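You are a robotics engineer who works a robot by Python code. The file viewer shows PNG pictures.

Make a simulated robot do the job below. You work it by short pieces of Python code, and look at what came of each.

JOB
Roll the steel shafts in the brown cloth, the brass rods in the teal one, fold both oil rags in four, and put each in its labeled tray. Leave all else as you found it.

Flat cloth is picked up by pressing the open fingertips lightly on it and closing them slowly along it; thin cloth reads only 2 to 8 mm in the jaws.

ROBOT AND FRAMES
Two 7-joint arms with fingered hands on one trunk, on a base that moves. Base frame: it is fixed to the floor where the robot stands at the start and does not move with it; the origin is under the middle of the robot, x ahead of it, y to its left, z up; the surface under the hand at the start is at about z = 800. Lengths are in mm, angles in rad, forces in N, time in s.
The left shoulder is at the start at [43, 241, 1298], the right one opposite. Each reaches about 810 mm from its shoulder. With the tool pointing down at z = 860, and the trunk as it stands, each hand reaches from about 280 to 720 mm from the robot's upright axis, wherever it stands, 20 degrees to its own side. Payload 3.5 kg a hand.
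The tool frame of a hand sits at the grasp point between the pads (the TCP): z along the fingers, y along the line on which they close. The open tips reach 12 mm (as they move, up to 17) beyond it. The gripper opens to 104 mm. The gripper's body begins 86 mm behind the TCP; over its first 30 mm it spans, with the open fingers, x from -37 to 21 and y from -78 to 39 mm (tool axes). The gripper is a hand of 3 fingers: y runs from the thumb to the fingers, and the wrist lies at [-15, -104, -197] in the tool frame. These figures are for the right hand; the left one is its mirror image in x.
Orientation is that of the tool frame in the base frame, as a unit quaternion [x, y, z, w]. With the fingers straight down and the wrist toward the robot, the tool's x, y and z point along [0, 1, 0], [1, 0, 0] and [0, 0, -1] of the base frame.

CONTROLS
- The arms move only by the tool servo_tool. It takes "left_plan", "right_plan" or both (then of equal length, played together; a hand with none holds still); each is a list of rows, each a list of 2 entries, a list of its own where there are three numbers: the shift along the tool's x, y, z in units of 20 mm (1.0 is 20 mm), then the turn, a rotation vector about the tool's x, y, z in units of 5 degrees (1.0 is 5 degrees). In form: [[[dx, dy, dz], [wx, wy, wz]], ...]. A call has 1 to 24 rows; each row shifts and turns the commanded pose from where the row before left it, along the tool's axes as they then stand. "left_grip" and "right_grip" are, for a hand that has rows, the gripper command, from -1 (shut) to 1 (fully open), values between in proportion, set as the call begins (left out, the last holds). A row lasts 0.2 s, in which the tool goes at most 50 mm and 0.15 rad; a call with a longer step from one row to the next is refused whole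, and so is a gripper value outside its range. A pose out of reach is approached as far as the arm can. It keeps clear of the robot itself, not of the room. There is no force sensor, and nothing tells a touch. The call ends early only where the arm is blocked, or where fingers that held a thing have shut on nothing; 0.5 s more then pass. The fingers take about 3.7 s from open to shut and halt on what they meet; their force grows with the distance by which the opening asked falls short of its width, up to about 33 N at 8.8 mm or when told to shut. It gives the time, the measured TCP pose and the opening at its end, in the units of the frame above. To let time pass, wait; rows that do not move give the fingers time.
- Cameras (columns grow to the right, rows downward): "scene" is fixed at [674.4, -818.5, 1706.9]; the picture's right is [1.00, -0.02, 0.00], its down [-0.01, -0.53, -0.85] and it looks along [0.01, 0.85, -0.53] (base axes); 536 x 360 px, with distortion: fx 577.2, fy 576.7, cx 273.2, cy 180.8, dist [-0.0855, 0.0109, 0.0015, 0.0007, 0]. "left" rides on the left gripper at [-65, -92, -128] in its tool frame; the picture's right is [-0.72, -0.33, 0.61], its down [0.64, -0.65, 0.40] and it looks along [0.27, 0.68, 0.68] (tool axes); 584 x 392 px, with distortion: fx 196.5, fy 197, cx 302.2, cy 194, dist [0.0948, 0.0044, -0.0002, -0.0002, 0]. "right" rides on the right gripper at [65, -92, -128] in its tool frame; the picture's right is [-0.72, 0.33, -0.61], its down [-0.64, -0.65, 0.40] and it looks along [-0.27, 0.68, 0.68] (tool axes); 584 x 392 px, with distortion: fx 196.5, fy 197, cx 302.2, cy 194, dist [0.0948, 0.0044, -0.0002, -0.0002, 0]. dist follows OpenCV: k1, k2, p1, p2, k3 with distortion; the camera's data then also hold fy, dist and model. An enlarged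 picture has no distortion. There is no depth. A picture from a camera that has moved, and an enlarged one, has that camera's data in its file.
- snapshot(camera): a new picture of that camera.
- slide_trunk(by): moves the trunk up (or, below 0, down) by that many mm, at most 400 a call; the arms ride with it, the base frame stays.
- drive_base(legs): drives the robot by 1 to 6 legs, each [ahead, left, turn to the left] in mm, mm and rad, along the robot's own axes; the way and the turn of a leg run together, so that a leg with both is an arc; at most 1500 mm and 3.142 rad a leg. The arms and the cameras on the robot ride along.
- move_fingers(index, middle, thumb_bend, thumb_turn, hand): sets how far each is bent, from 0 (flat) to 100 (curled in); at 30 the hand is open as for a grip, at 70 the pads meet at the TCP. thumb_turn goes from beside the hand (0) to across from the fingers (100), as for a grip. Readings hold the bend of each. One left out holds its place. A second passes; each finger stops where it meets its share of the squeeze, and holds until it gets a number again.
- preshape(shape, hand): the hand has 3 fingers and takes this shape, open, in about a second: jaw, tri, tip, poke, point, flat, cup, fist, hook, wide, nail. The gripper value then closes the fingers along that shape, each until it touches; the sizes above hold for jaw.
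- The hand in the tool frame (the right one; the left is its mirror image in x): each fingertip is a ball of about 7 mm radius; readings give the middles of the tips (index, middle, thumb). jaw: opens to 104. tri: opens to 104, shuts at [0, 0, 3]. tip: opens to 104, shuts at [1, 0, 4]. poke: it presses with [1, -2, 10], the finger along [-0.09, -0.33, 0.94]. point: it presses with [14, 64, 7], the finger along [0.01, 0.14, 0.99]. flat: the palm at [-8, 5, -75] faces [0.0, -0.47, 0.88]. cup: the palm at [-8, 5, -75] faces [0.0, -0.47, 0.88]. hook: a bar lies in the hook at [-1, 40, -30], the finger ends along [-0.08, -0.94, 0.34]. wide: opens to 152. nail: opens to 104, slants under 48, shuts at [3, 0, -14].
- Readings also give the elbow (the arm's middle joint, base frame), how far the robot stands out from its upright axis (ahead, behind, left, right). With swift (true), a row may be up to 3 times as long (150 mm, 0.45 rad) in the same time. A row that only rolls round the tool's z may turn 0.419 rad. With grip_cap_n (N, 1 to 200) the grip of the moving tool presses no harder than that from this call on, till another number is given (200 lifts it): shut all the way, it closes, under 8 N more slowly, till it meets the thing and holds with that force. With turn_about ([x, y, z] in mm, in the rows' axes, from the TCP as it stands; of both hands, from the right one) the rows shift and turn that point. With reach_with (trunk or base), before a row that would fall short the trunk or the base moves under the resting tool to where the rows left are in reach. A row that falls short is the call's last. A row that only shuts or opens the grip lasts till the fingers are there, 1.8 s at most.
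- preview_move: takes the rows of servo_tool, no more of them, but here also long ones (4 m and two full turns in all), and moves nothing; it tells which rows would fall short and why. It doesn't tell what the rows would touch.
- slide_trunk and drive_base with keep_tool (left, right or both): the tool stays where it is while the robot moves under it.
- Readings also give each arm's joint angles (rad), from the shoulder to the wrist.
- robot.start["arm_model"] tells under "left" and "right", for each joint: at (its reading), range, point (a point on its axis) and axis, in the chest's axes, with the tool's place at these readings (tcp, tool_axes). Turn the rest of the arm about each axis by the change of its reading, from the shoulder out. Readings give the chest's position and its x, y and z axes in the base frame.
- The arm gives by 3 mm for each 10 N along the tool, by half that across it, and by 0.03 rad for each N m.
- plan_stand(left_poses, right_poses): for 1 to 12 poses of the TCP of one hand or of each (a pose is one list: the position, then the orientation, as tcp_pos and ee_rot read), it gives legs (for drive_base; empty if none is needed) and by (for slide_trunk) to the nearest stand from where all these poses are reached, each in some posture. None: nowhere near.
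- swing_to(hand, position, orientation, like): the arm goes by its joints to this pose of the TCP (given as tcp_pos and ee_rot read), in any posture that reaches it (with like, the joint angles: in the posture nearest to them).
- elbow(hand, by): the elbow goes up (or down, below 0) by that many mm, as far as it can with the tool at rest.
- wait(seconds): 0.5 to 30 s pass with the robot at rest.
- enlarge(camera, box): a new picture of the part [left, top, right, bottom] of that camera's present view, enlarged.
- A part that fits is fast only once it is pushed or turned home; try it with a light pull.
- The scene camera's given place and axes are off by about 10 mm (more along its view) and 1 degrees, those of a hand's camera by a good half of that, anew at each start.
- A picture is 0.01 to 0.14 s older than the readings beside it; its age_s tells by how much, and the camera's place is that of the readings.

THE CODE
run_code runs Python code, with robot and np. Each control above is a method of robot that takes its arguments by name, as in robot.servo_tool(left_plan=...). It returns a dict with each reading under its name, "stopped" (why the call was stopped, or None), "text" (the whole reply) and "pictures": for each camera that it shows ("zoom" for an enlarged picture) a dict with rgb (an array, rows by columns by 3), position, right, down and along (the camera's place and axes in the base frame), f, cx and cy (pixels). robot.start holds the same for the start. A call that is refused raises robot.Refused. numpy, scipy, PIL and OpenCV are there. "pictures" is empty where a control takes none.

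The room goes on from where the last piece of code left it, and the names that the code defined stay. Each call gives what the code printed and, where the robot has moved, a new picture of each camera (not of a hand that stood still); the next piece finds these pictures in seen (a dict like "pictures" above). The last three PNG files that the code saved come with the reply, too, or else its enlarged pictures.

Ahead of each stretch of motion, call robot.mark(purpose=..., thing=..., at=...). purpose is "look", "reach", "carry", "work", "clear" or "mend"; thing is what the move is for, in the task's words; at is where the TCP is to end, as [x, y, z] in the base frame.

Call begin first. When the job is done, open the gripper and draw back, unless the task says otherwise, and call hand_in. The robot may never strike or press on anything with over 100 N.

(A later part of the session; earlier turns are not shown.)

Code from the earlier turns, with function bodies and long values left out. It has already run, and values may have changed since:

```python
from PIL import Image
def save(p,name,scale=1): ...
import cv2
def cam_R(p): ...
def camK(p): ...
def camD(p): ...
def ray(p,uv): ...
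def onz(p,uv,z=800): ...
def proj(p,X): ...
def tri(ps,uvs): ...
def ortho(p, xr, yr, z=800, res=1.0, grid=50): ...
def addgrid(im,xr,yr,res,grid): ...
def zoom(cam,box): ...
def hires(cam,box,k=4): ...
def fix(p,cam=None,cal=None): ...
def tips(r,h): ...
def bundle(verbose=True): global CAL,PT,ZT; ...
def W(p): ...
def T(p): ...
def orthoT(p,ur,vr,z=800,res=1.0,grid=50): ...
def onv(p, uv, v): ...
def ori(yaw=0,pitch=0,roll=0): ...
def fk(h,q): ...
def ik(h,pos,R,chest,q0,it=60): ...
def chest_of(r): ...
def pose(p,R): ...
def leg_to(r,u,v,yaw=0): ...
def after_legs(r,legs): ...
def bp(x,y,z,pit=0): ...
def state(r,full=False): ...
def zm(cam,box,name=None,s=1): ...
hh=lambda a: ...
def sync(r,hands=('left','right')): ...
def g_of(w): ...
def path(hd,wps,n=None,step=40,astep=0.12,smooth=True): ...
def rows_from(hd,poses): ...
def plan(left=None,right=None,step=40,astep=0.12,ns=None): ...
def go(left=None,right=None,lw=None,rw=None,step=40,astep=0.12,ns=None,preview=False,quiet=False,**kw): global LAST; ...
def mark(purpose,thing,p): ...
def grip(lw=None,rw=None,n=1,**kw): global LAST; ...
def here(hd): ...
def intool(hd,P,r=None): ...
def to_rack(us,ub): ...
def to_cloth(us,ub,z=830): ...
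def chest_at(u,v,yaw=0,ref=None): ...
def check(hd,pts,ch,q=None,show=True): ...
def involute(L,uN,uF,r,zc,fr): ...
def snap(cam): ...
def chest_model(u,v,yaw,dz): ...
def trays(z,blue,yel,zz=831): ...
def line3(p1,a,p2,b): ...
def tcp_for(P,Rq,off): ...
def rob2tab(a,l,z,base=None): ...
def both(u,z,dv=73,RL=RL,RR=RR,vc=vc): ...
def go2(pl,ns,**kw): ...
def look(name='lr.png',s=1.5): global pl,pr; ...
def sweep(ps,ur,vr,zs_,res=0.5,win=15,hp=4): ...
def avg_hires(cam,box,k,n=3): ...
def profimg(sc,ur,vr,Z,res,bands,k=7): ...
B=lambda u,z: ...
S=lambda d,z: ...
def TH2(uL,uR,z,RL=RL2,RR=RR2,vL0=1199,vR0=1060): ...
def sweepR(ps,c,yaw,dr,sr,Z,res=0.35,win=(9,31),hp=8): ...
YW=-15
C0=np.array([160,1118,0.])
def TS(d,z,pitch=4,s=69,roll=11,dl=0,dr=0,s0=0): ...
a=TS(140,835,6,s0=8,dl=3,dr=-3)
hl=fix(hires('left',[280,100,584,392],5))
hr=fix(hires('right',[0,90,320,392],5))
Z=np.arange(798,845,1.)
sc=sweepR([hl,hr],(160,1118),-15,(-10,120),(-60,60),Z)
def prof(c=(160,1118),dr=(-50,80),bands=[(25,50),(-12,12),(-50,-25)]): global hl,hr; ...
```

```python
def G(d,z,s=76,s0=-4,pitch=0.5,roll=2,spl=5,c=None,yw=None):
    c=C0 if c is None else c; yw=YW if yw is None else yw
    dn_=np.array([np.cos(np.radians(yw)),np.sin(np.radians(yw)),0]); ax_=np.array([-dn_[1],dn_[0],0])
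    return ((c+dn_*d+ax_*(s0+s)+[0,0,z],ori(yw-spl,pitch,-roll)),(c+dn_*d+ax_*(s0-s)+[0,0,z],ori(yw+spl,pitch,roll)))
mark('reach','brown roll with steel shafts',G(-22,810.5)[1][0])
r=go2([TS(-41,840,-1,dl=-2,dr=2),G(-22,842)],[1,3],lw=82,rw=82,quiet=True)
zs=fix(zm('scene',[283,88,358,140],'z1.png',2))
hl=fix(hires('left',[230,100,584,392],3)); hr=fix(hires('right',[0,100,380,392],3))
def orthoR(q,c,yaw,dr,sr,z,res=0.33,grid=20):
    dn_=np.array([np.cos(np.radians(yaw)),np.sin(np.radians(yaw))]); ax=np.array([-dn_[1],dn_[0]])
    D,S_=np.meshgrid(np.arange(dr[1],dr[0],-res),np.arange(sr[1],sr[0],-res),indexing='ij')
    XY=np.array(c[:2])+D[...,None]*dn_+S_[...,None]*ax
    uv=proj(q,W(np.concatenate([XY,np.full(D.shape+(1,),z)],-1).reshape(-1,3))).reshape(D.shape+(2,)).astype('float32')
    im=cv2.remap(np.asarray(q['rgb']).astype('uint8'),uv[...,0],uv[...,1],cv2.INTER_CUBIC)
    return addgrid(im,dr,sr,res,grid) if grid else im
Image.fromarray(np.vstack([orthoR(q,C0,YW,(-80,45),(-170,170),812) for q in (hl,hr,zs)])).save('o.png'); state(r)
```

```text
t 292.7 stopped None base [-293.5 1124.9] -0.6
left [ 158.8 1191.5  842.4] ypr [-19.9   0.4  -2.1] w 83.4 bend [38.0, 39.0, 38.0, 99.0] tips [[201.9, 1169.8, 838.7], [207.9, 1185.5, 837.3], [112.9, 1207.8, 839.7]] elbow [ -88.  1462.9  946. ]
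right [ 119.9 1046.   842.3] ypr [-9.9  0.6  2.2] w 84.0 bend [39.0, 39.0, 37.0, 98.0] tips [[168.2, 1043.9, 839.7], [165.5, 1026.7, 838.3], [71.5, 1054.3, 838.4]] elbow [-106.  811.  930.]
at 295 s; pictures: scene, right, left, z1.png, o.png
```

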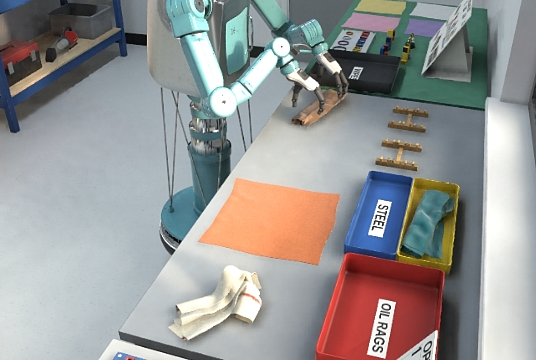

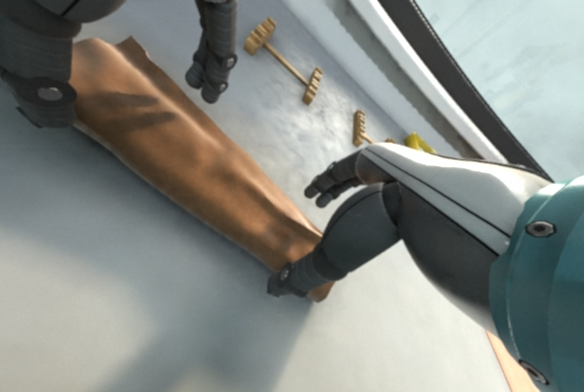

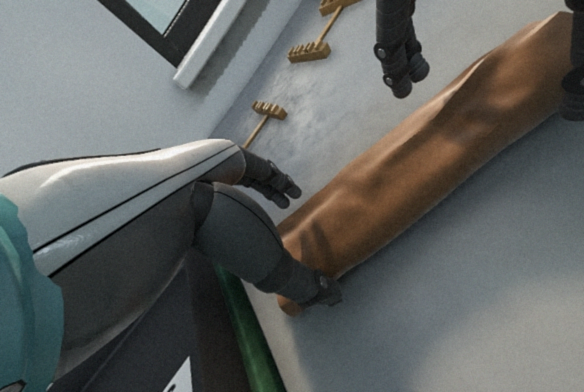

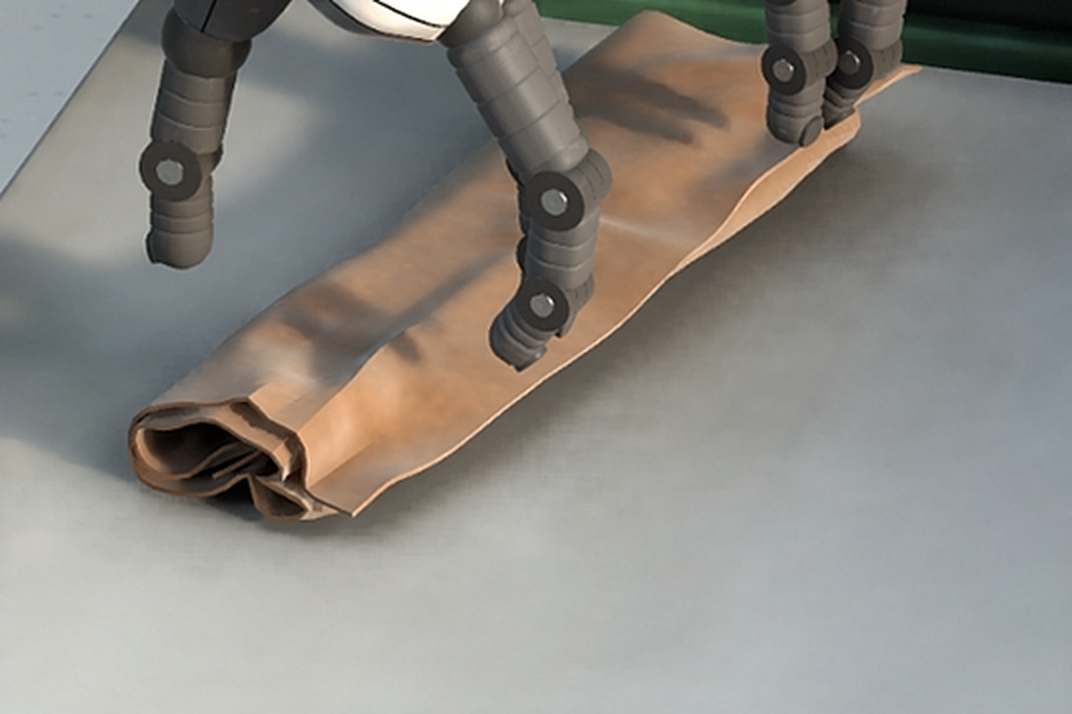

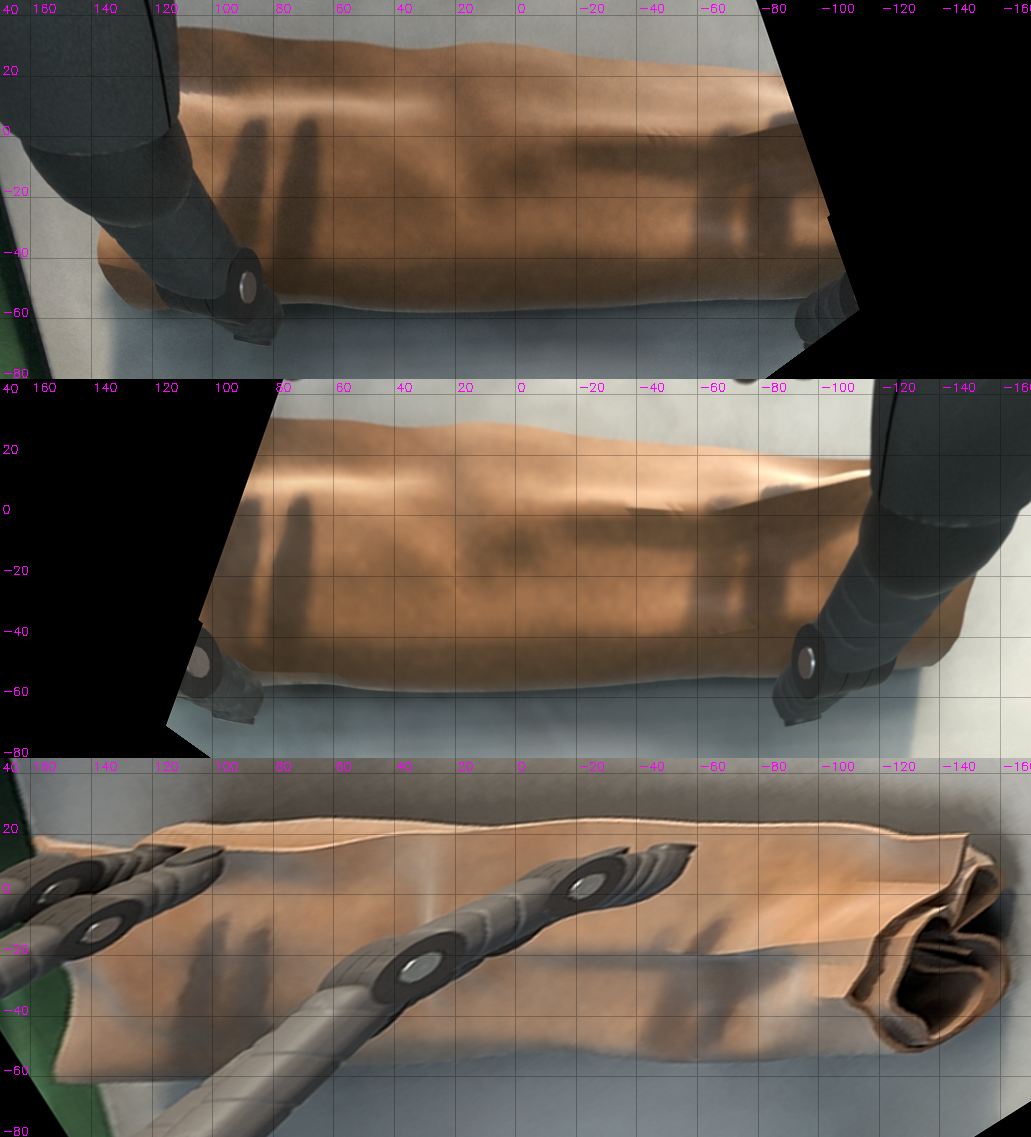

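```python
mark('reach','brown roll with steel shafts',G(-16,810.5)[1][0])
r=go2([G(-16,836),G(-16,811)],[1,3],quiet=True)
r=go2([G(-17,810.3),G(-17,810.3)],[9,4],lw=0,rw=0,grip_cap_n=33)
print(r['left_fingertips'],r['right_fingertips'])
zs=fix(zm('scene',[283,88,358,140],'z2.png',2)); look()
```

```text
t 302.3 stopped None base [-293.5 1124.9] -0.6
left [ 166.5 1188.8  822.1] ypr [-19.9   1.6  -2.2] w 20.7 bend [65.0, 63.0, 58.0, 100.0] tips [[177.1, 1178.1, 818.1], [185.3, 1193.5, 816.5], [142.6, 1198.3, 818.5]] elbow [ -93.7 1461.   943. ]
right [ 124.6 1043.7  815.7] ypr [-10.1   1.3   2. ] w 4.5 bend [64.0, 73.0, 61.0, 100.0] tips [[137.4, 1046.9, 811.1], [120.0, 1034.3, 815.7], [109.4, 1048.6, 814.1]] elbow [-112.6  805.6  929. ]
  err {'left': [4.3, -3.1, 11.8], 'right': [1.8, -1.5, 5.4]}
[[-6.3, 13.5, 4.6], [11.0, 15.9, 5.6], [0.9, -25.8, 2.8]] [[5.2, 11.9, 5.1], [-10.0, -2.9, -0.4], [2.2, -15.9, 1.3]]
at 303 s; pictures: scene, right, left, z2.png, lr.png
```

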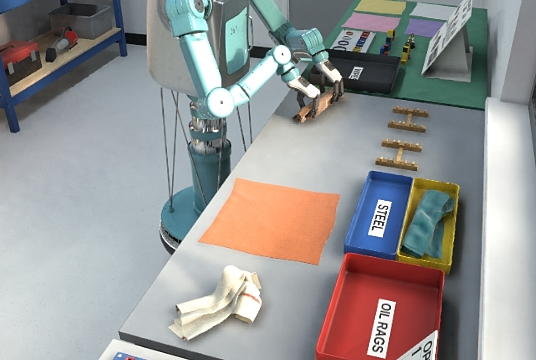

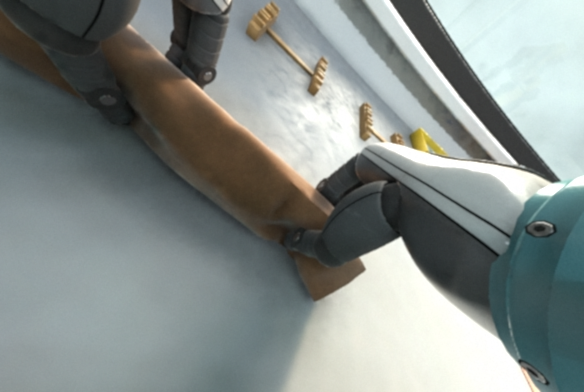

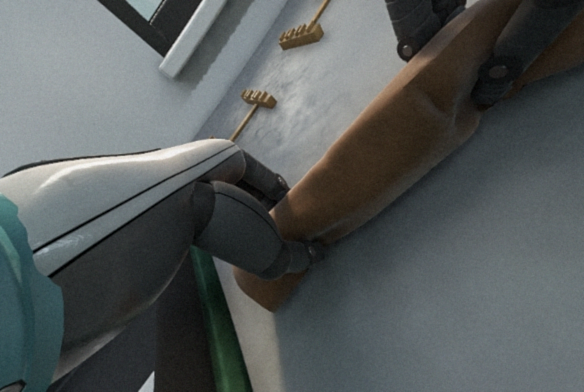

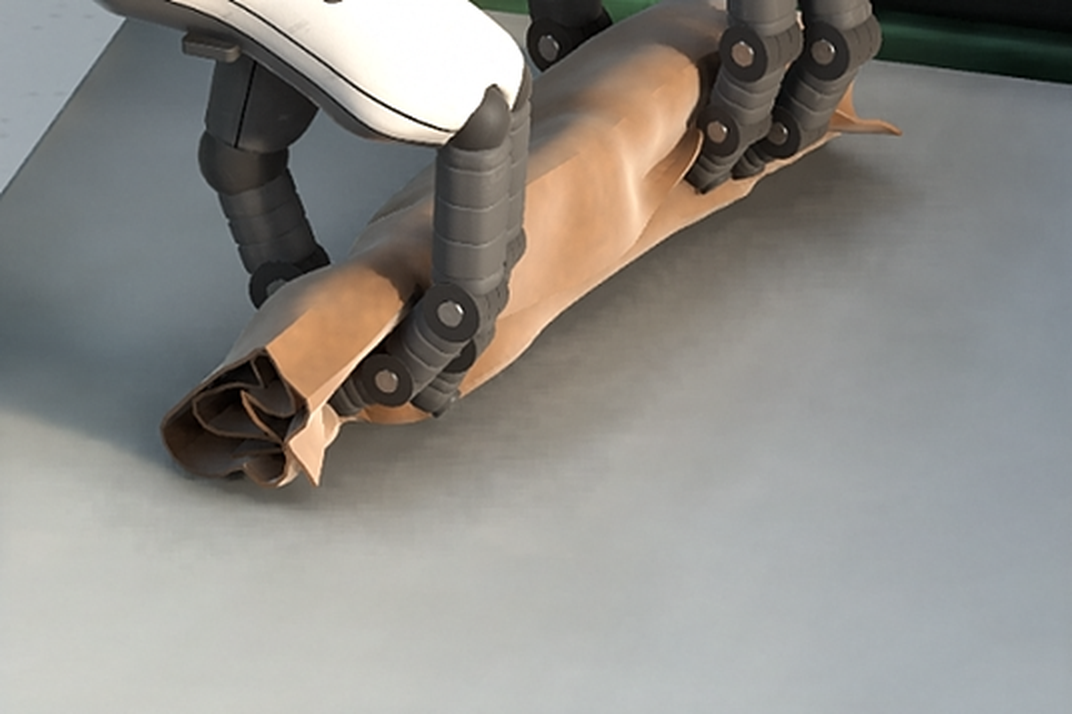

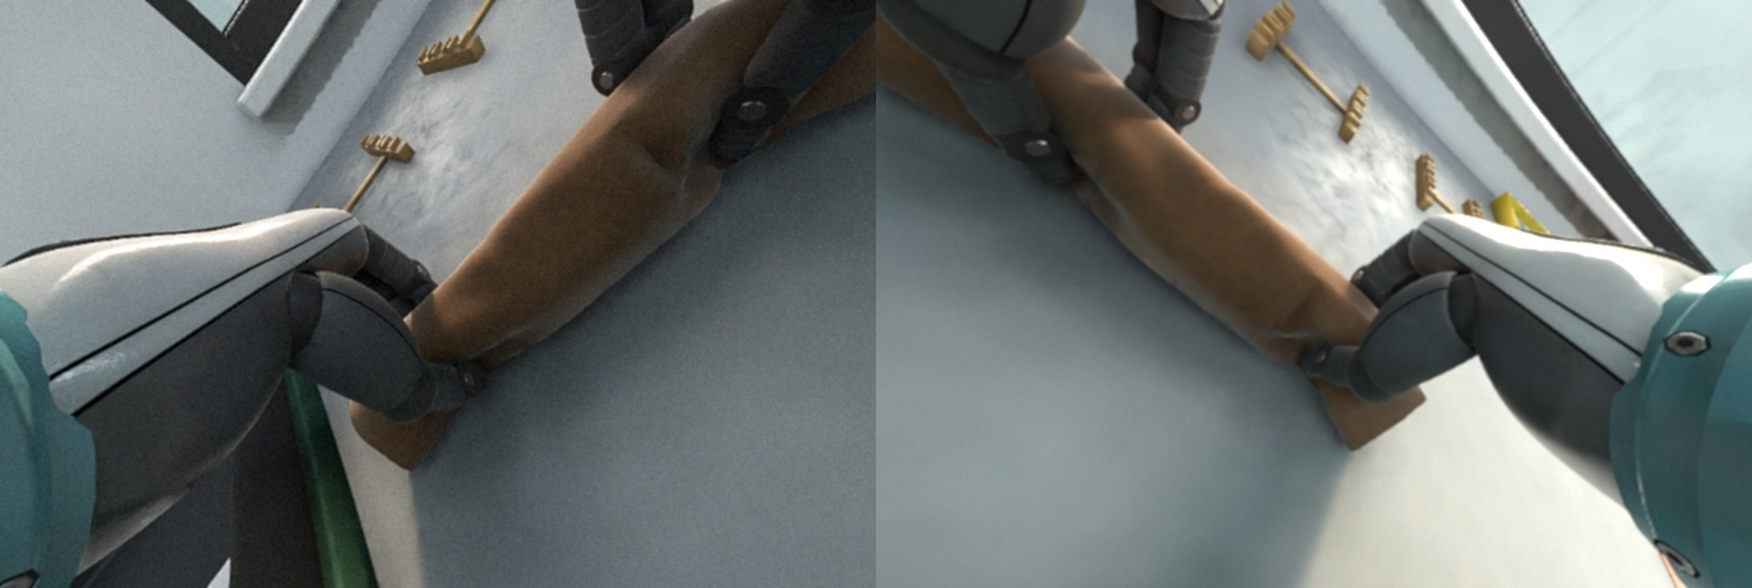

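```python
mark('mend','brown roll with steel shafts',G(-17,820)[1][0])
a,b=G(-17,822); b=G(-17,817)[1]
r=go2([(a,b),G(-17,822)],[2,9],lw=76,rw=76)
zs=fix(zm('scene',[283,88,358,140],'z1.png',2))
hl=fix(hires('left',[230,60,584,392],3)); hr=fix(hires('right',[0,60,400,392],3))
Image.fromarray(np.vstack([orthoR(q,C0,YW,(-70,40),(-170,170),810) for q in (hl,hr,zs)])).save('o.png'); look()
```

```text
t 306.0 stopped None base [-293.5 1124.9] -0.6
left [ 163.8 1190.3  821.9] ypr [-19.9   0.3  -2.2] w 76.2 bend [40.0, 41.0, 41.0, 99.0] tips [[203.7, 1168.7, 818.7], [210.1, 1185.0, 818.1], [120.8, 1205.8, 818.6]] elbow [ -92.8 1461.3  943. ]
right [ 124.4 1044.7  822.5] ypr [-9.9  0.7  1.9] w 76.2 bend [41.0, 40.0, 41.0, 99.0] tips [[170.7, 1042.9, 819.5], [167.3, 1025.6, 818.4], [78.8, 1052.4, 819.2]] elbow [-110.1  807.5  930. ]
  err {'left': [1.5, -1.6, -0.1], 'right': [1.5, -0.4, 0.5]}
at 306 s; pictures: scene, right, left, z1.png, o.png, lr.png
```

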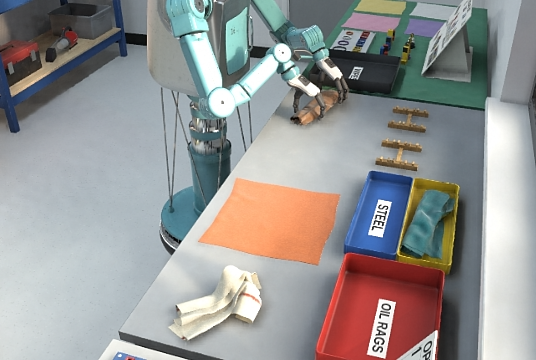

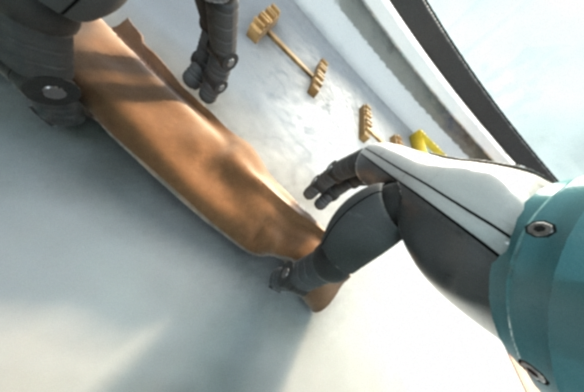

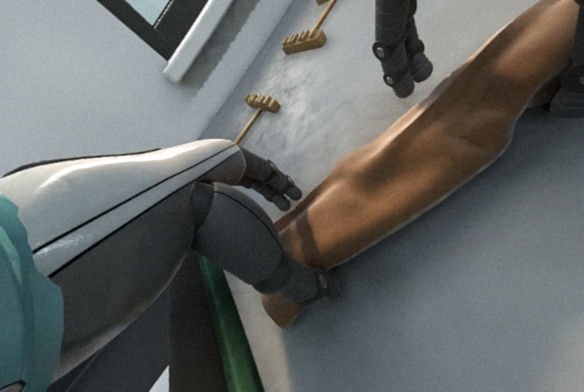

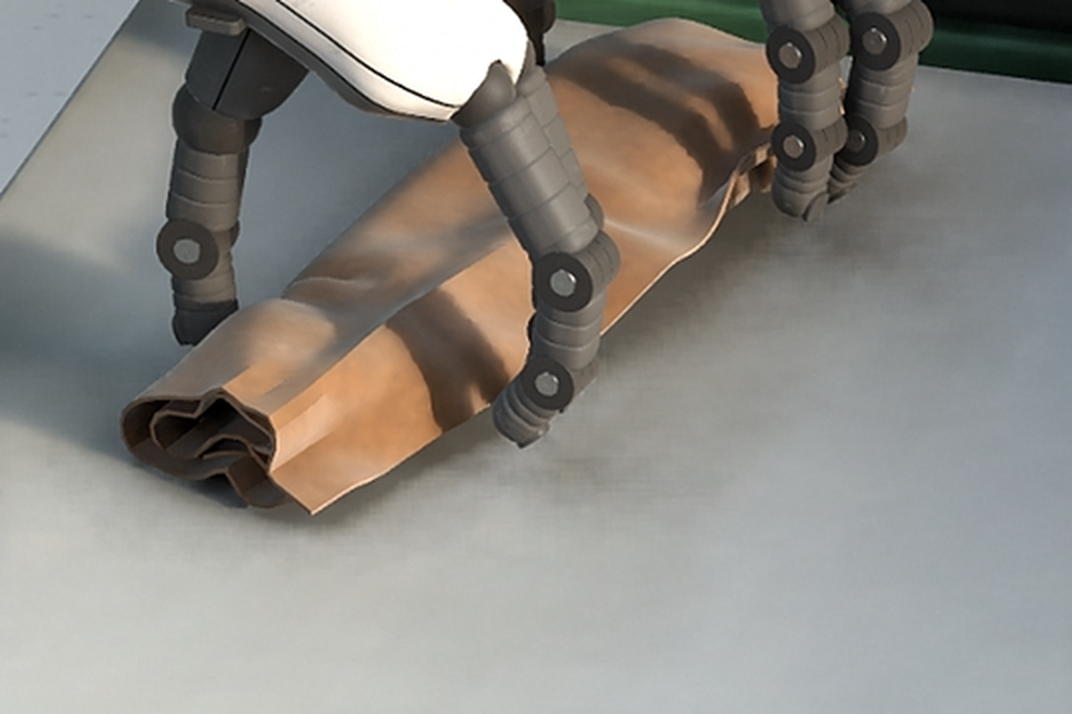

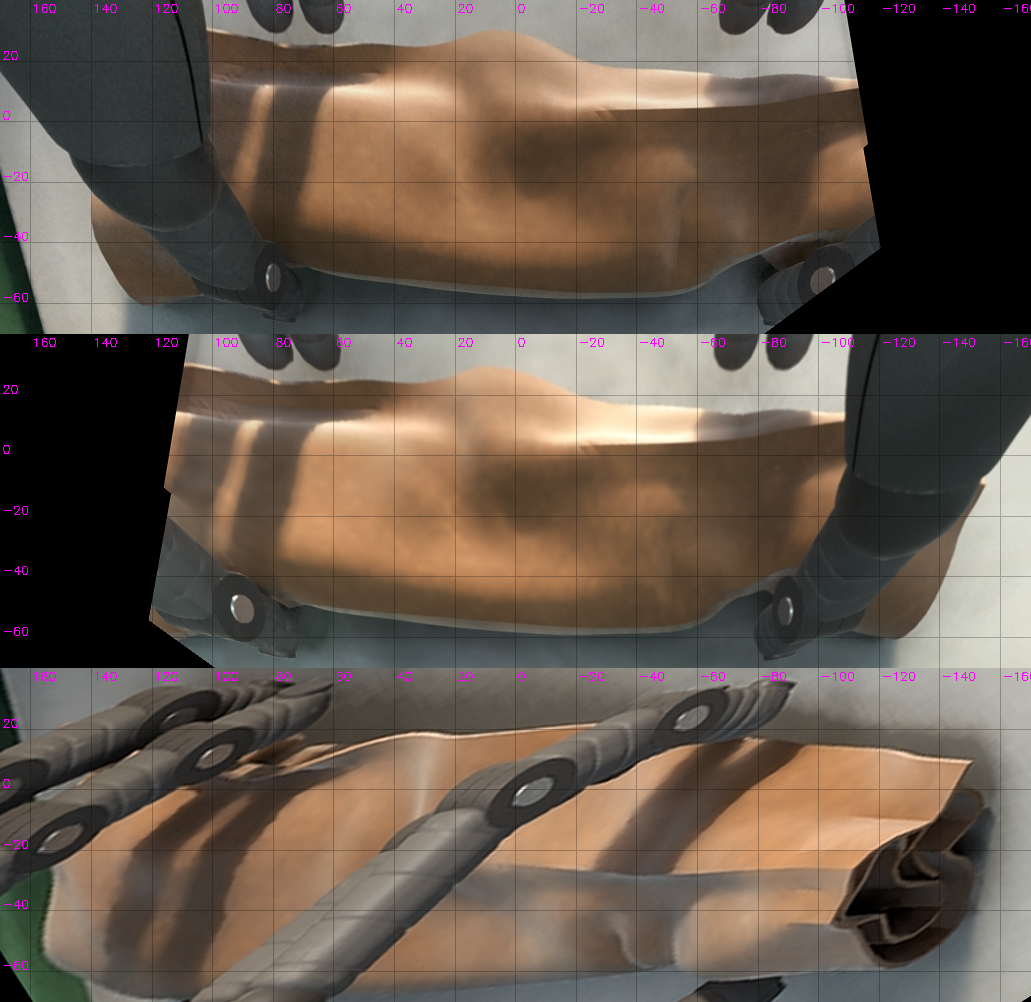

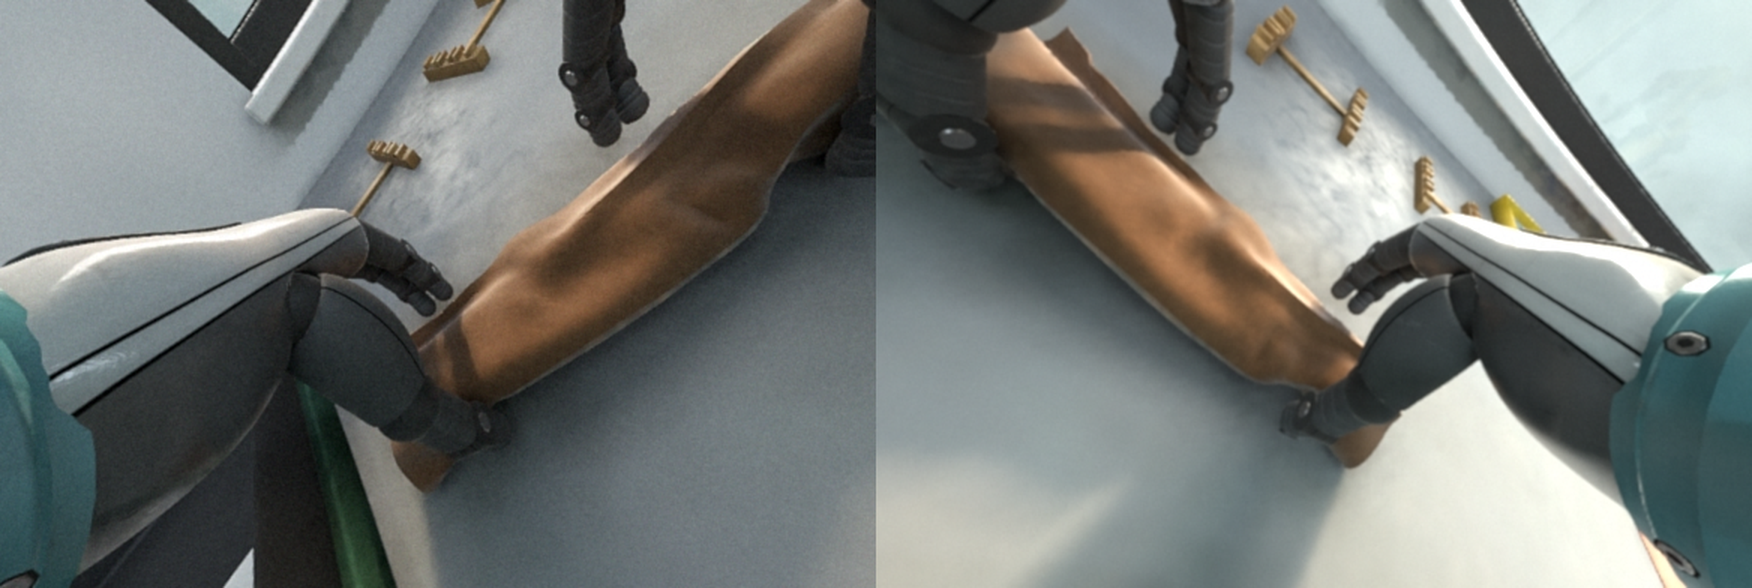

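```python
a=fix(zm('left',[235,200,345,345],'z1.png',2)); b=fix(zm('right',[40,0,170,100],'z2.png',2)); c=fix(zm('left',[440,60,560,190],'z3.png',2))
```

```text
at 306 s; pictures: z1.png, z2.png, z3.png
```

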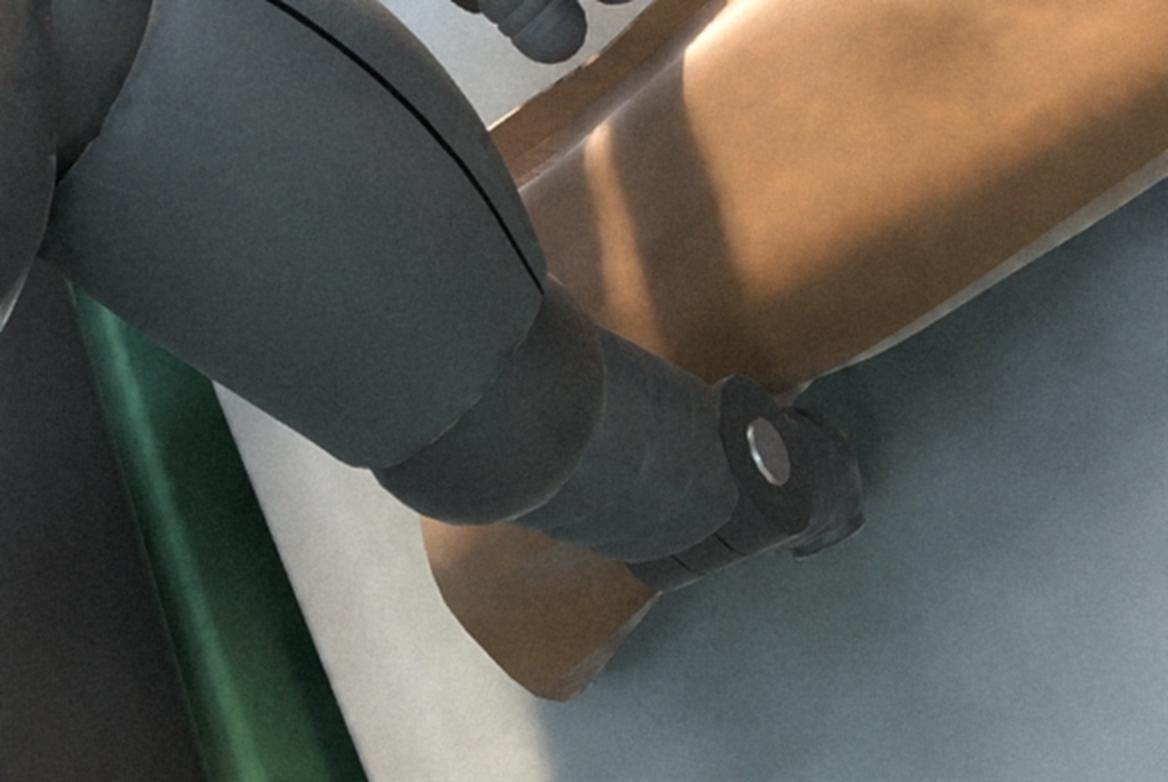

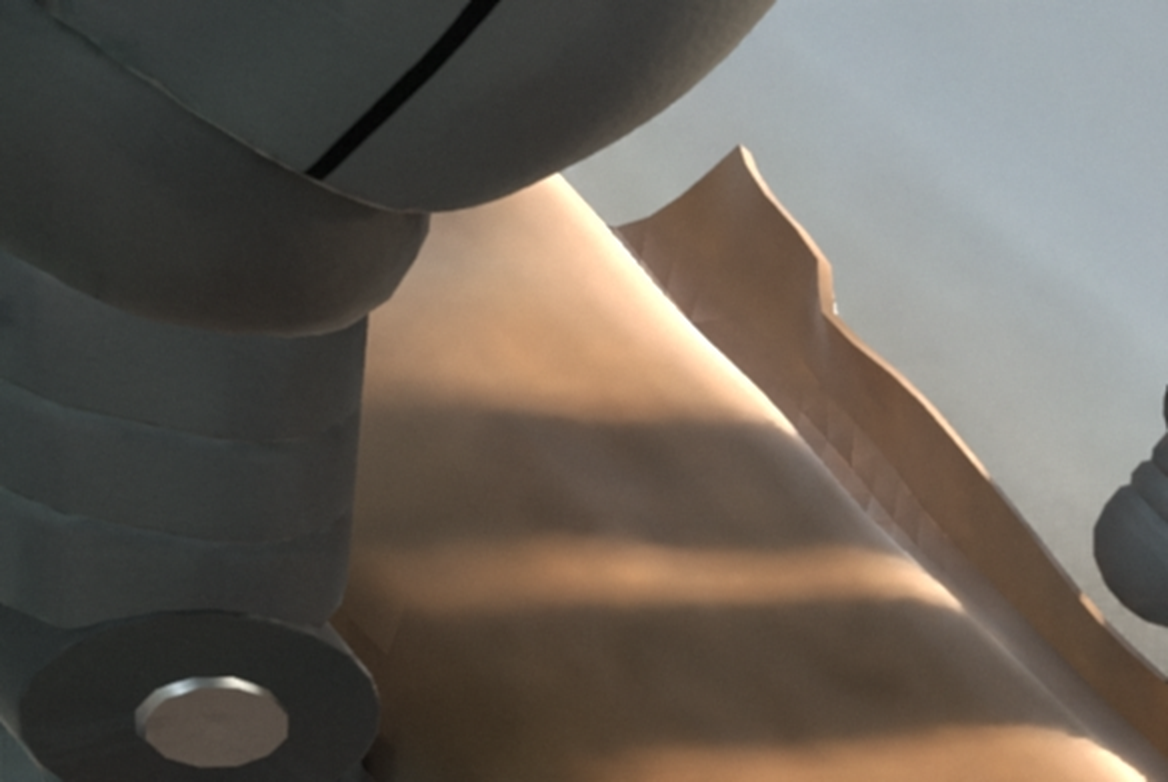

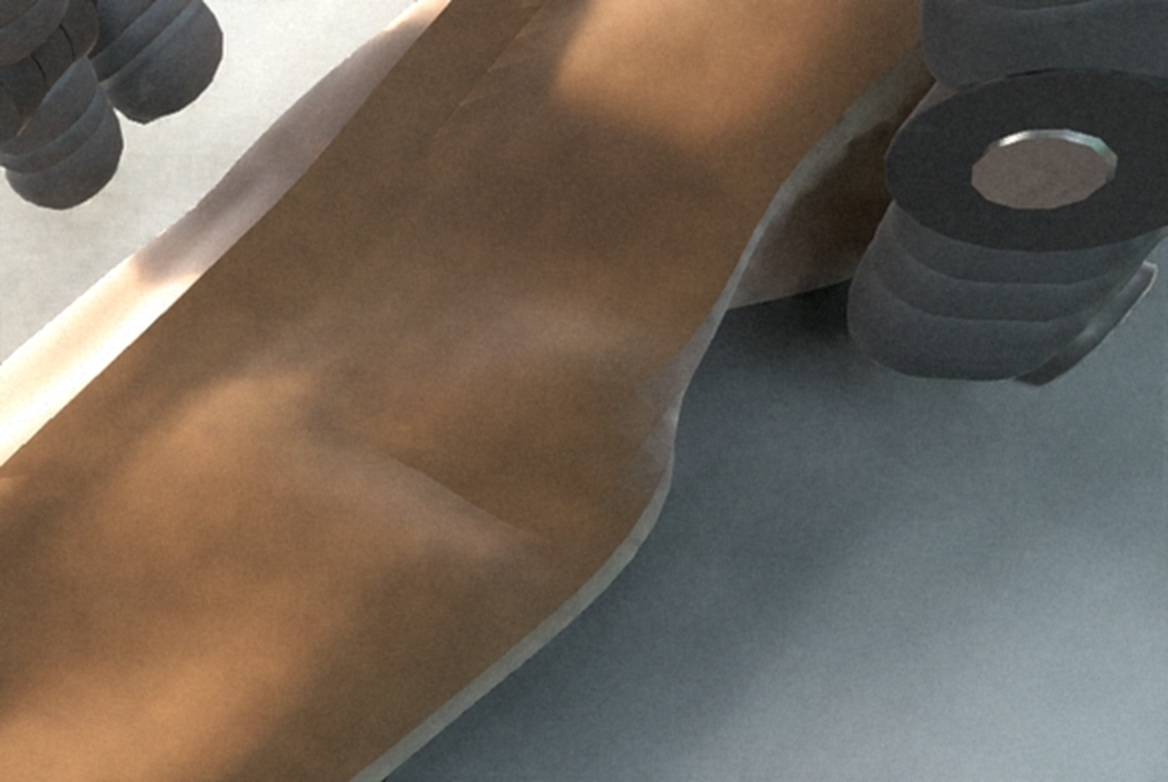

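```python
def G2(z,dl=-17,dr=-20,s0=20,**k): return (G(dl,z,s0=s0,**k)[0],G(dr,z,s0=s0,**k)[1])
mark('reach','brown roll with steel shafts',G2(813)[1][0])
r=go2([G2(820),G2(813)],[3,1],quiet=True)
r=go2([G2(813.5,dl=-17,dr=-18),G2(832,dl=-17,dr=-18)],[7,9],lw=0,rw=0,grip_cap_n=12)
print(r['left_fingertips'],r['right_fingertips'])
zs=fix(zm('scene',[283,85,358,137],'z2.png',2)); look()
```

```text
t 312.7 stopped None base [-293.5 1124.9] -0.6
left [ 169.4 1213.3  832.6] ypr [-19.9   0.3  -2.2] w 21.9 bend [70.0, 68.0, 59.0, 100.0] tips [[176.1, 1204.4, 831.0], [184.4, 1219.8, 830.1], [152.6, 1219.0, 831.5]] elbow [ -93.2 1478.   950. ]
right [ 129.1 1067.9  831.7] ypr [-9.9  0.7  1.9] w 15.6 bend [66.0, 66.0, 62.0, 100.0] tips [[143.3, 1071.3, 827.8], [139.5, 1055.6, 827.5], [111.9, 1072.3, 828.1]] elbow [-99.5 832.2 929. ]
  err {'left': [1.0, -1.8, 0.6], 'right': [1.0, -0.6, -0.3]}
[[-6.0, 9.3, 1.9], [11.3, 11.8, 2.1], [-0.3, -17.8, 1.0]] [[5.6, 13.3, 4.2], [-10.5, 12.3, 4.0], [1.2, -17.7, 3.4]]
at 314 s; pictures: scene, right, left, z2.png, lr.png
```

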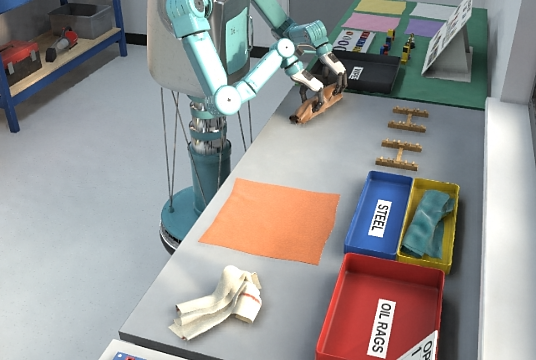

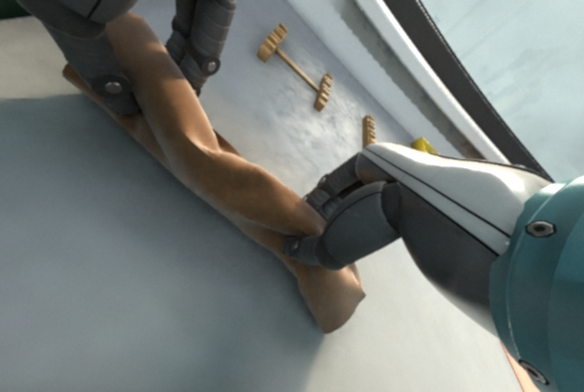

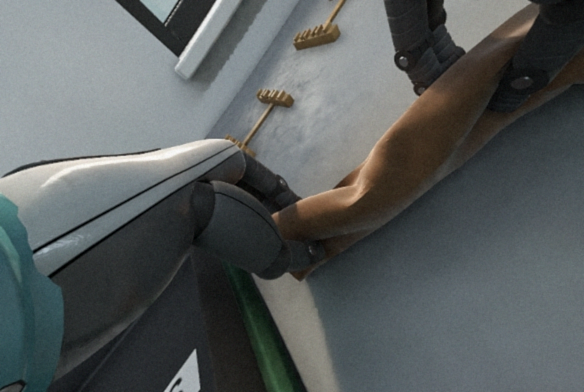

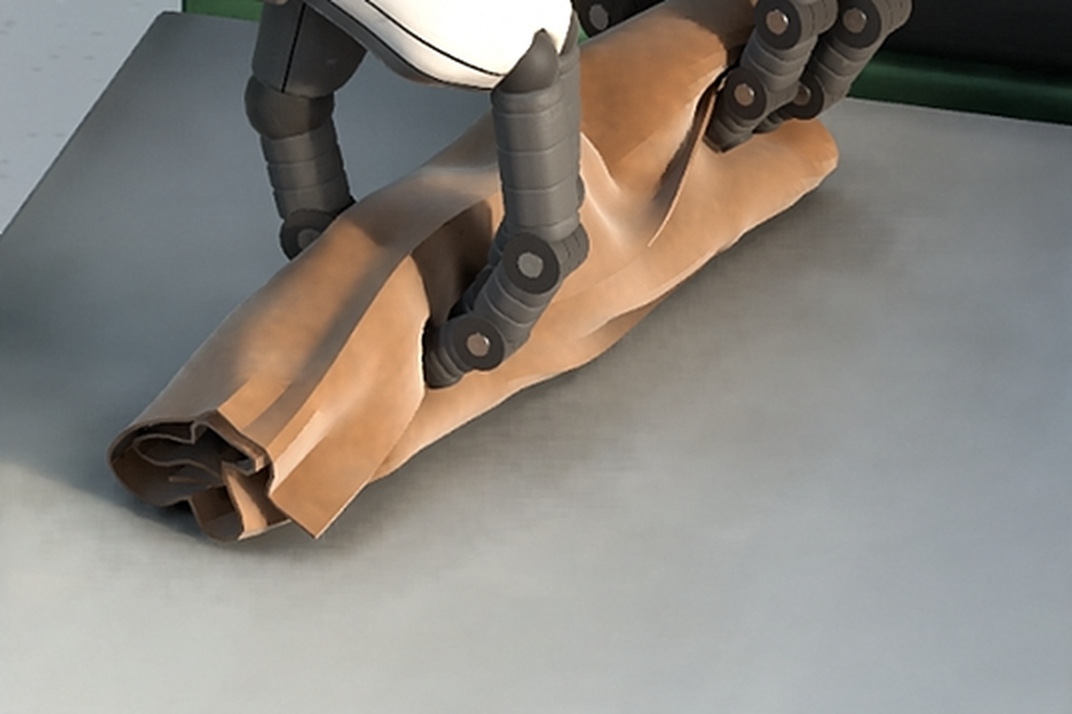

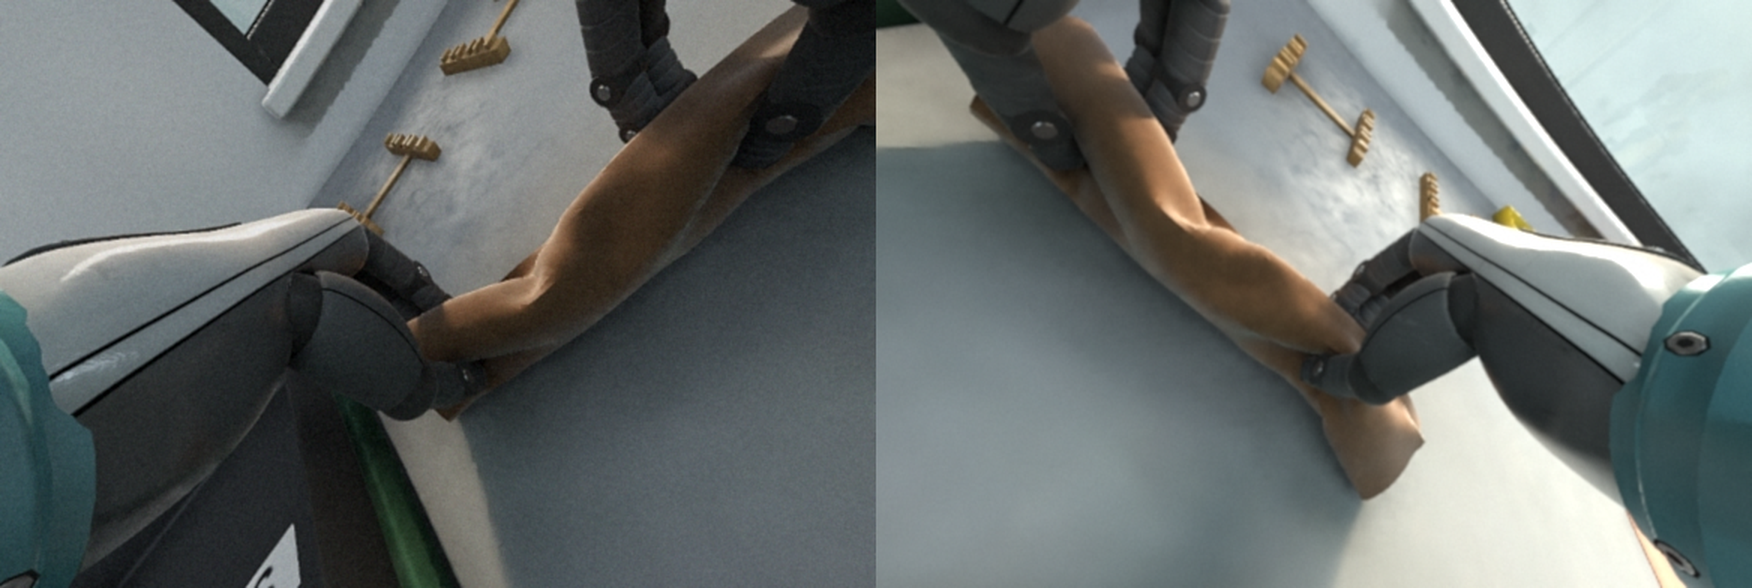

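```python
r=go2([G2(846,dl=-17,dr=-18),G2(846,dl=-17,dr=-18)],[7,2],lw=0,rw=0,grip_cap_n=12)
print(r['left_fingertips'],r['right_fingertips'])
zs=fix(zm('scene',[283,85,358,137],'z2.png',2)); look()
```

```text
t 319.3 stopped None base [-293.5 1124.9] -0.6
left [ 170.2 1213.   845.8] ypr [-19.9   0.3  -2.2] w 0.0 bend [70.0, 71.0, 66.0, 100.0] tips [[168.4, 1206.8, 842.2], [175.5, 1222.8, 840.0], [157.3, 1217.7, 843.1]] elbow [ -85.3 1479.7  955. ]
right [ 129.4 1068.1  845. ] ypr [-9.9  0.7  1.9] w 4.8 bend [71.0, 71.0, 66.0, 100.0] tips [[135.3, 1073.2, 842.0], [130.6, 1057.0, 841.6], [120.4, 1069.5, 843.7]] elbow [-92.6 833.5 932. ]
  err {'left': [1.7, -2.1, -0.2], 'right': [1.2, -0.5, -1.0]}
[[-6.3, 0.4, 3.8], [11.2, 1.7, 5.4], [0.1, -13.7, 2.6]] [[5.9, 4.9, 3.3], [-10.8, 3.1, 3.1], [-0.2, -9.1, 1.2]]
at 320 s; pictures: scene, right, left, z2.png, lr.png
```

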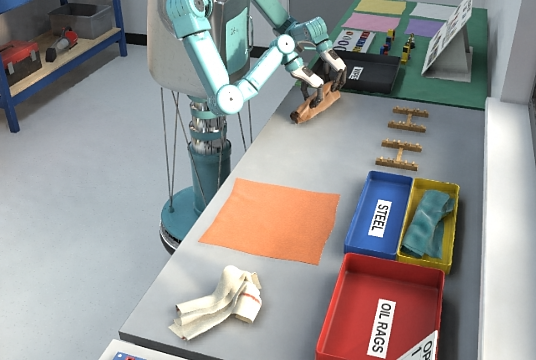

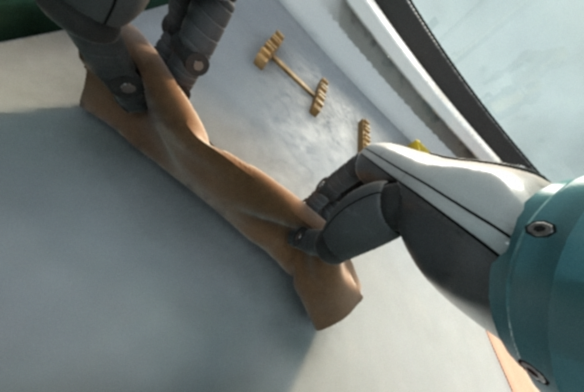

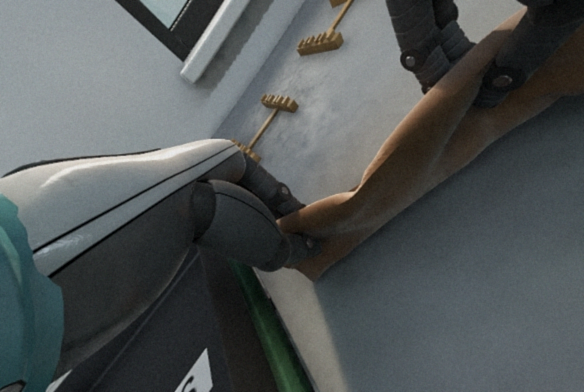

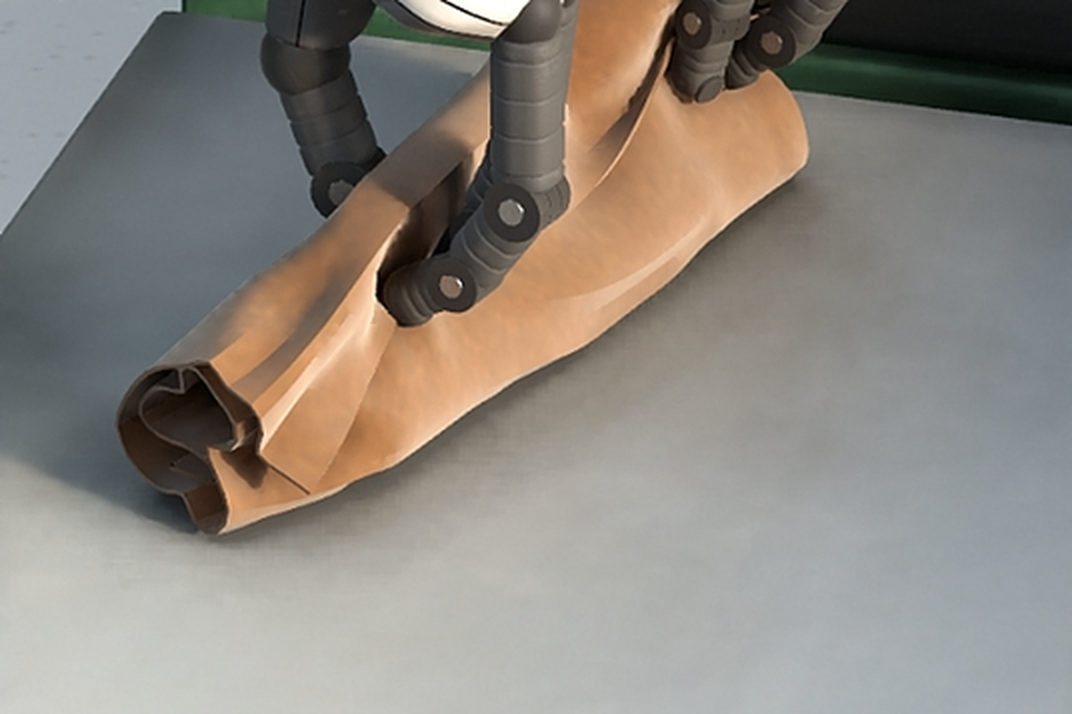

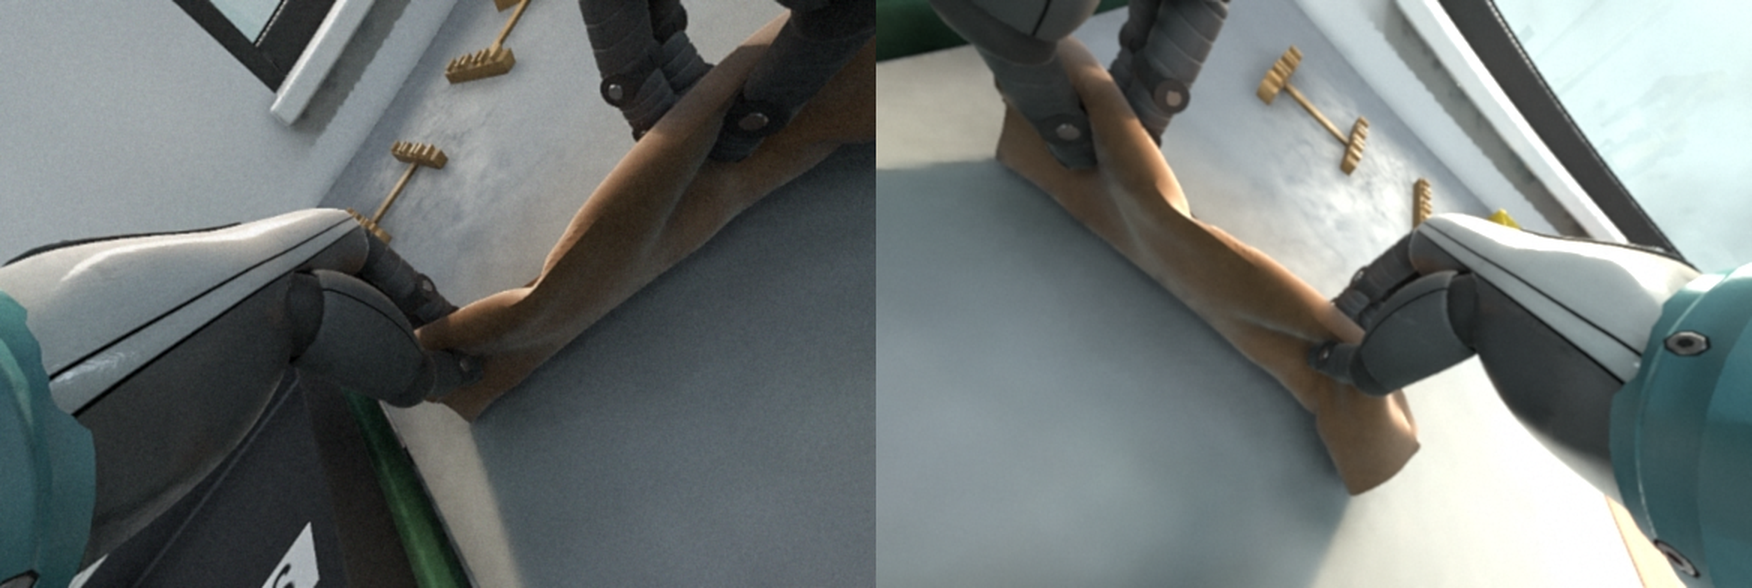

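```python
mark('carry','brown roll with steel shafts',G2(872)[1][0])
r=go2([G2(846,dl=-17,dr=-18),G2(872,dl=-17,dr=-18)],[2,6],lw=0,rw=0,grip_cap_n=33)
print(r['left_fingertips'],r['right_fingertips'])
zs=fix(zm('scene',[283,80,358,132],'z2.png',2)); look()
```

```text
t 321.6 stopped None base [-293.5 1124.9] -0.6
left [ 169.9 1212.8  872.3] ypr [-19.9   0.3  -2.2] w 0.0 bend [71.0, 71.0, 67.0, 100.0] tips [[169.2, 1206.8, 867.6], [174.9, 1222.9, 867.1], [158.8, 1217.3, 868.8]] elbow [ -75.2 1477.9  960. ]
right [ 129.7 1068.7  872.5] ypr [-9.9  0.7  1.9] w 0.0 bend [70.0, 72.0, 68.0, 100.0] tips [[134.5, 1074.1, 868.6], [128.0, 1058.0, 869.4], [121.1, 1072.6, 870.5]] elbow [-81.2 840.6 937. ]
  err {'left': [1.5, -2.3, 0.3], 'right': [1.6, 0.2, 0.5]}
[[-5.7, 1.4, 4.9], [11.4, 1.2, 4.8], [0.5, -12.0, 3.4]] [[6.0, 3.8, 4.1], [-11.0, 0.2, 2.7], [2.3, -9.1, 2.0]]
at 323 s; pictures: scene, right, left, z2.png, lr.png
```

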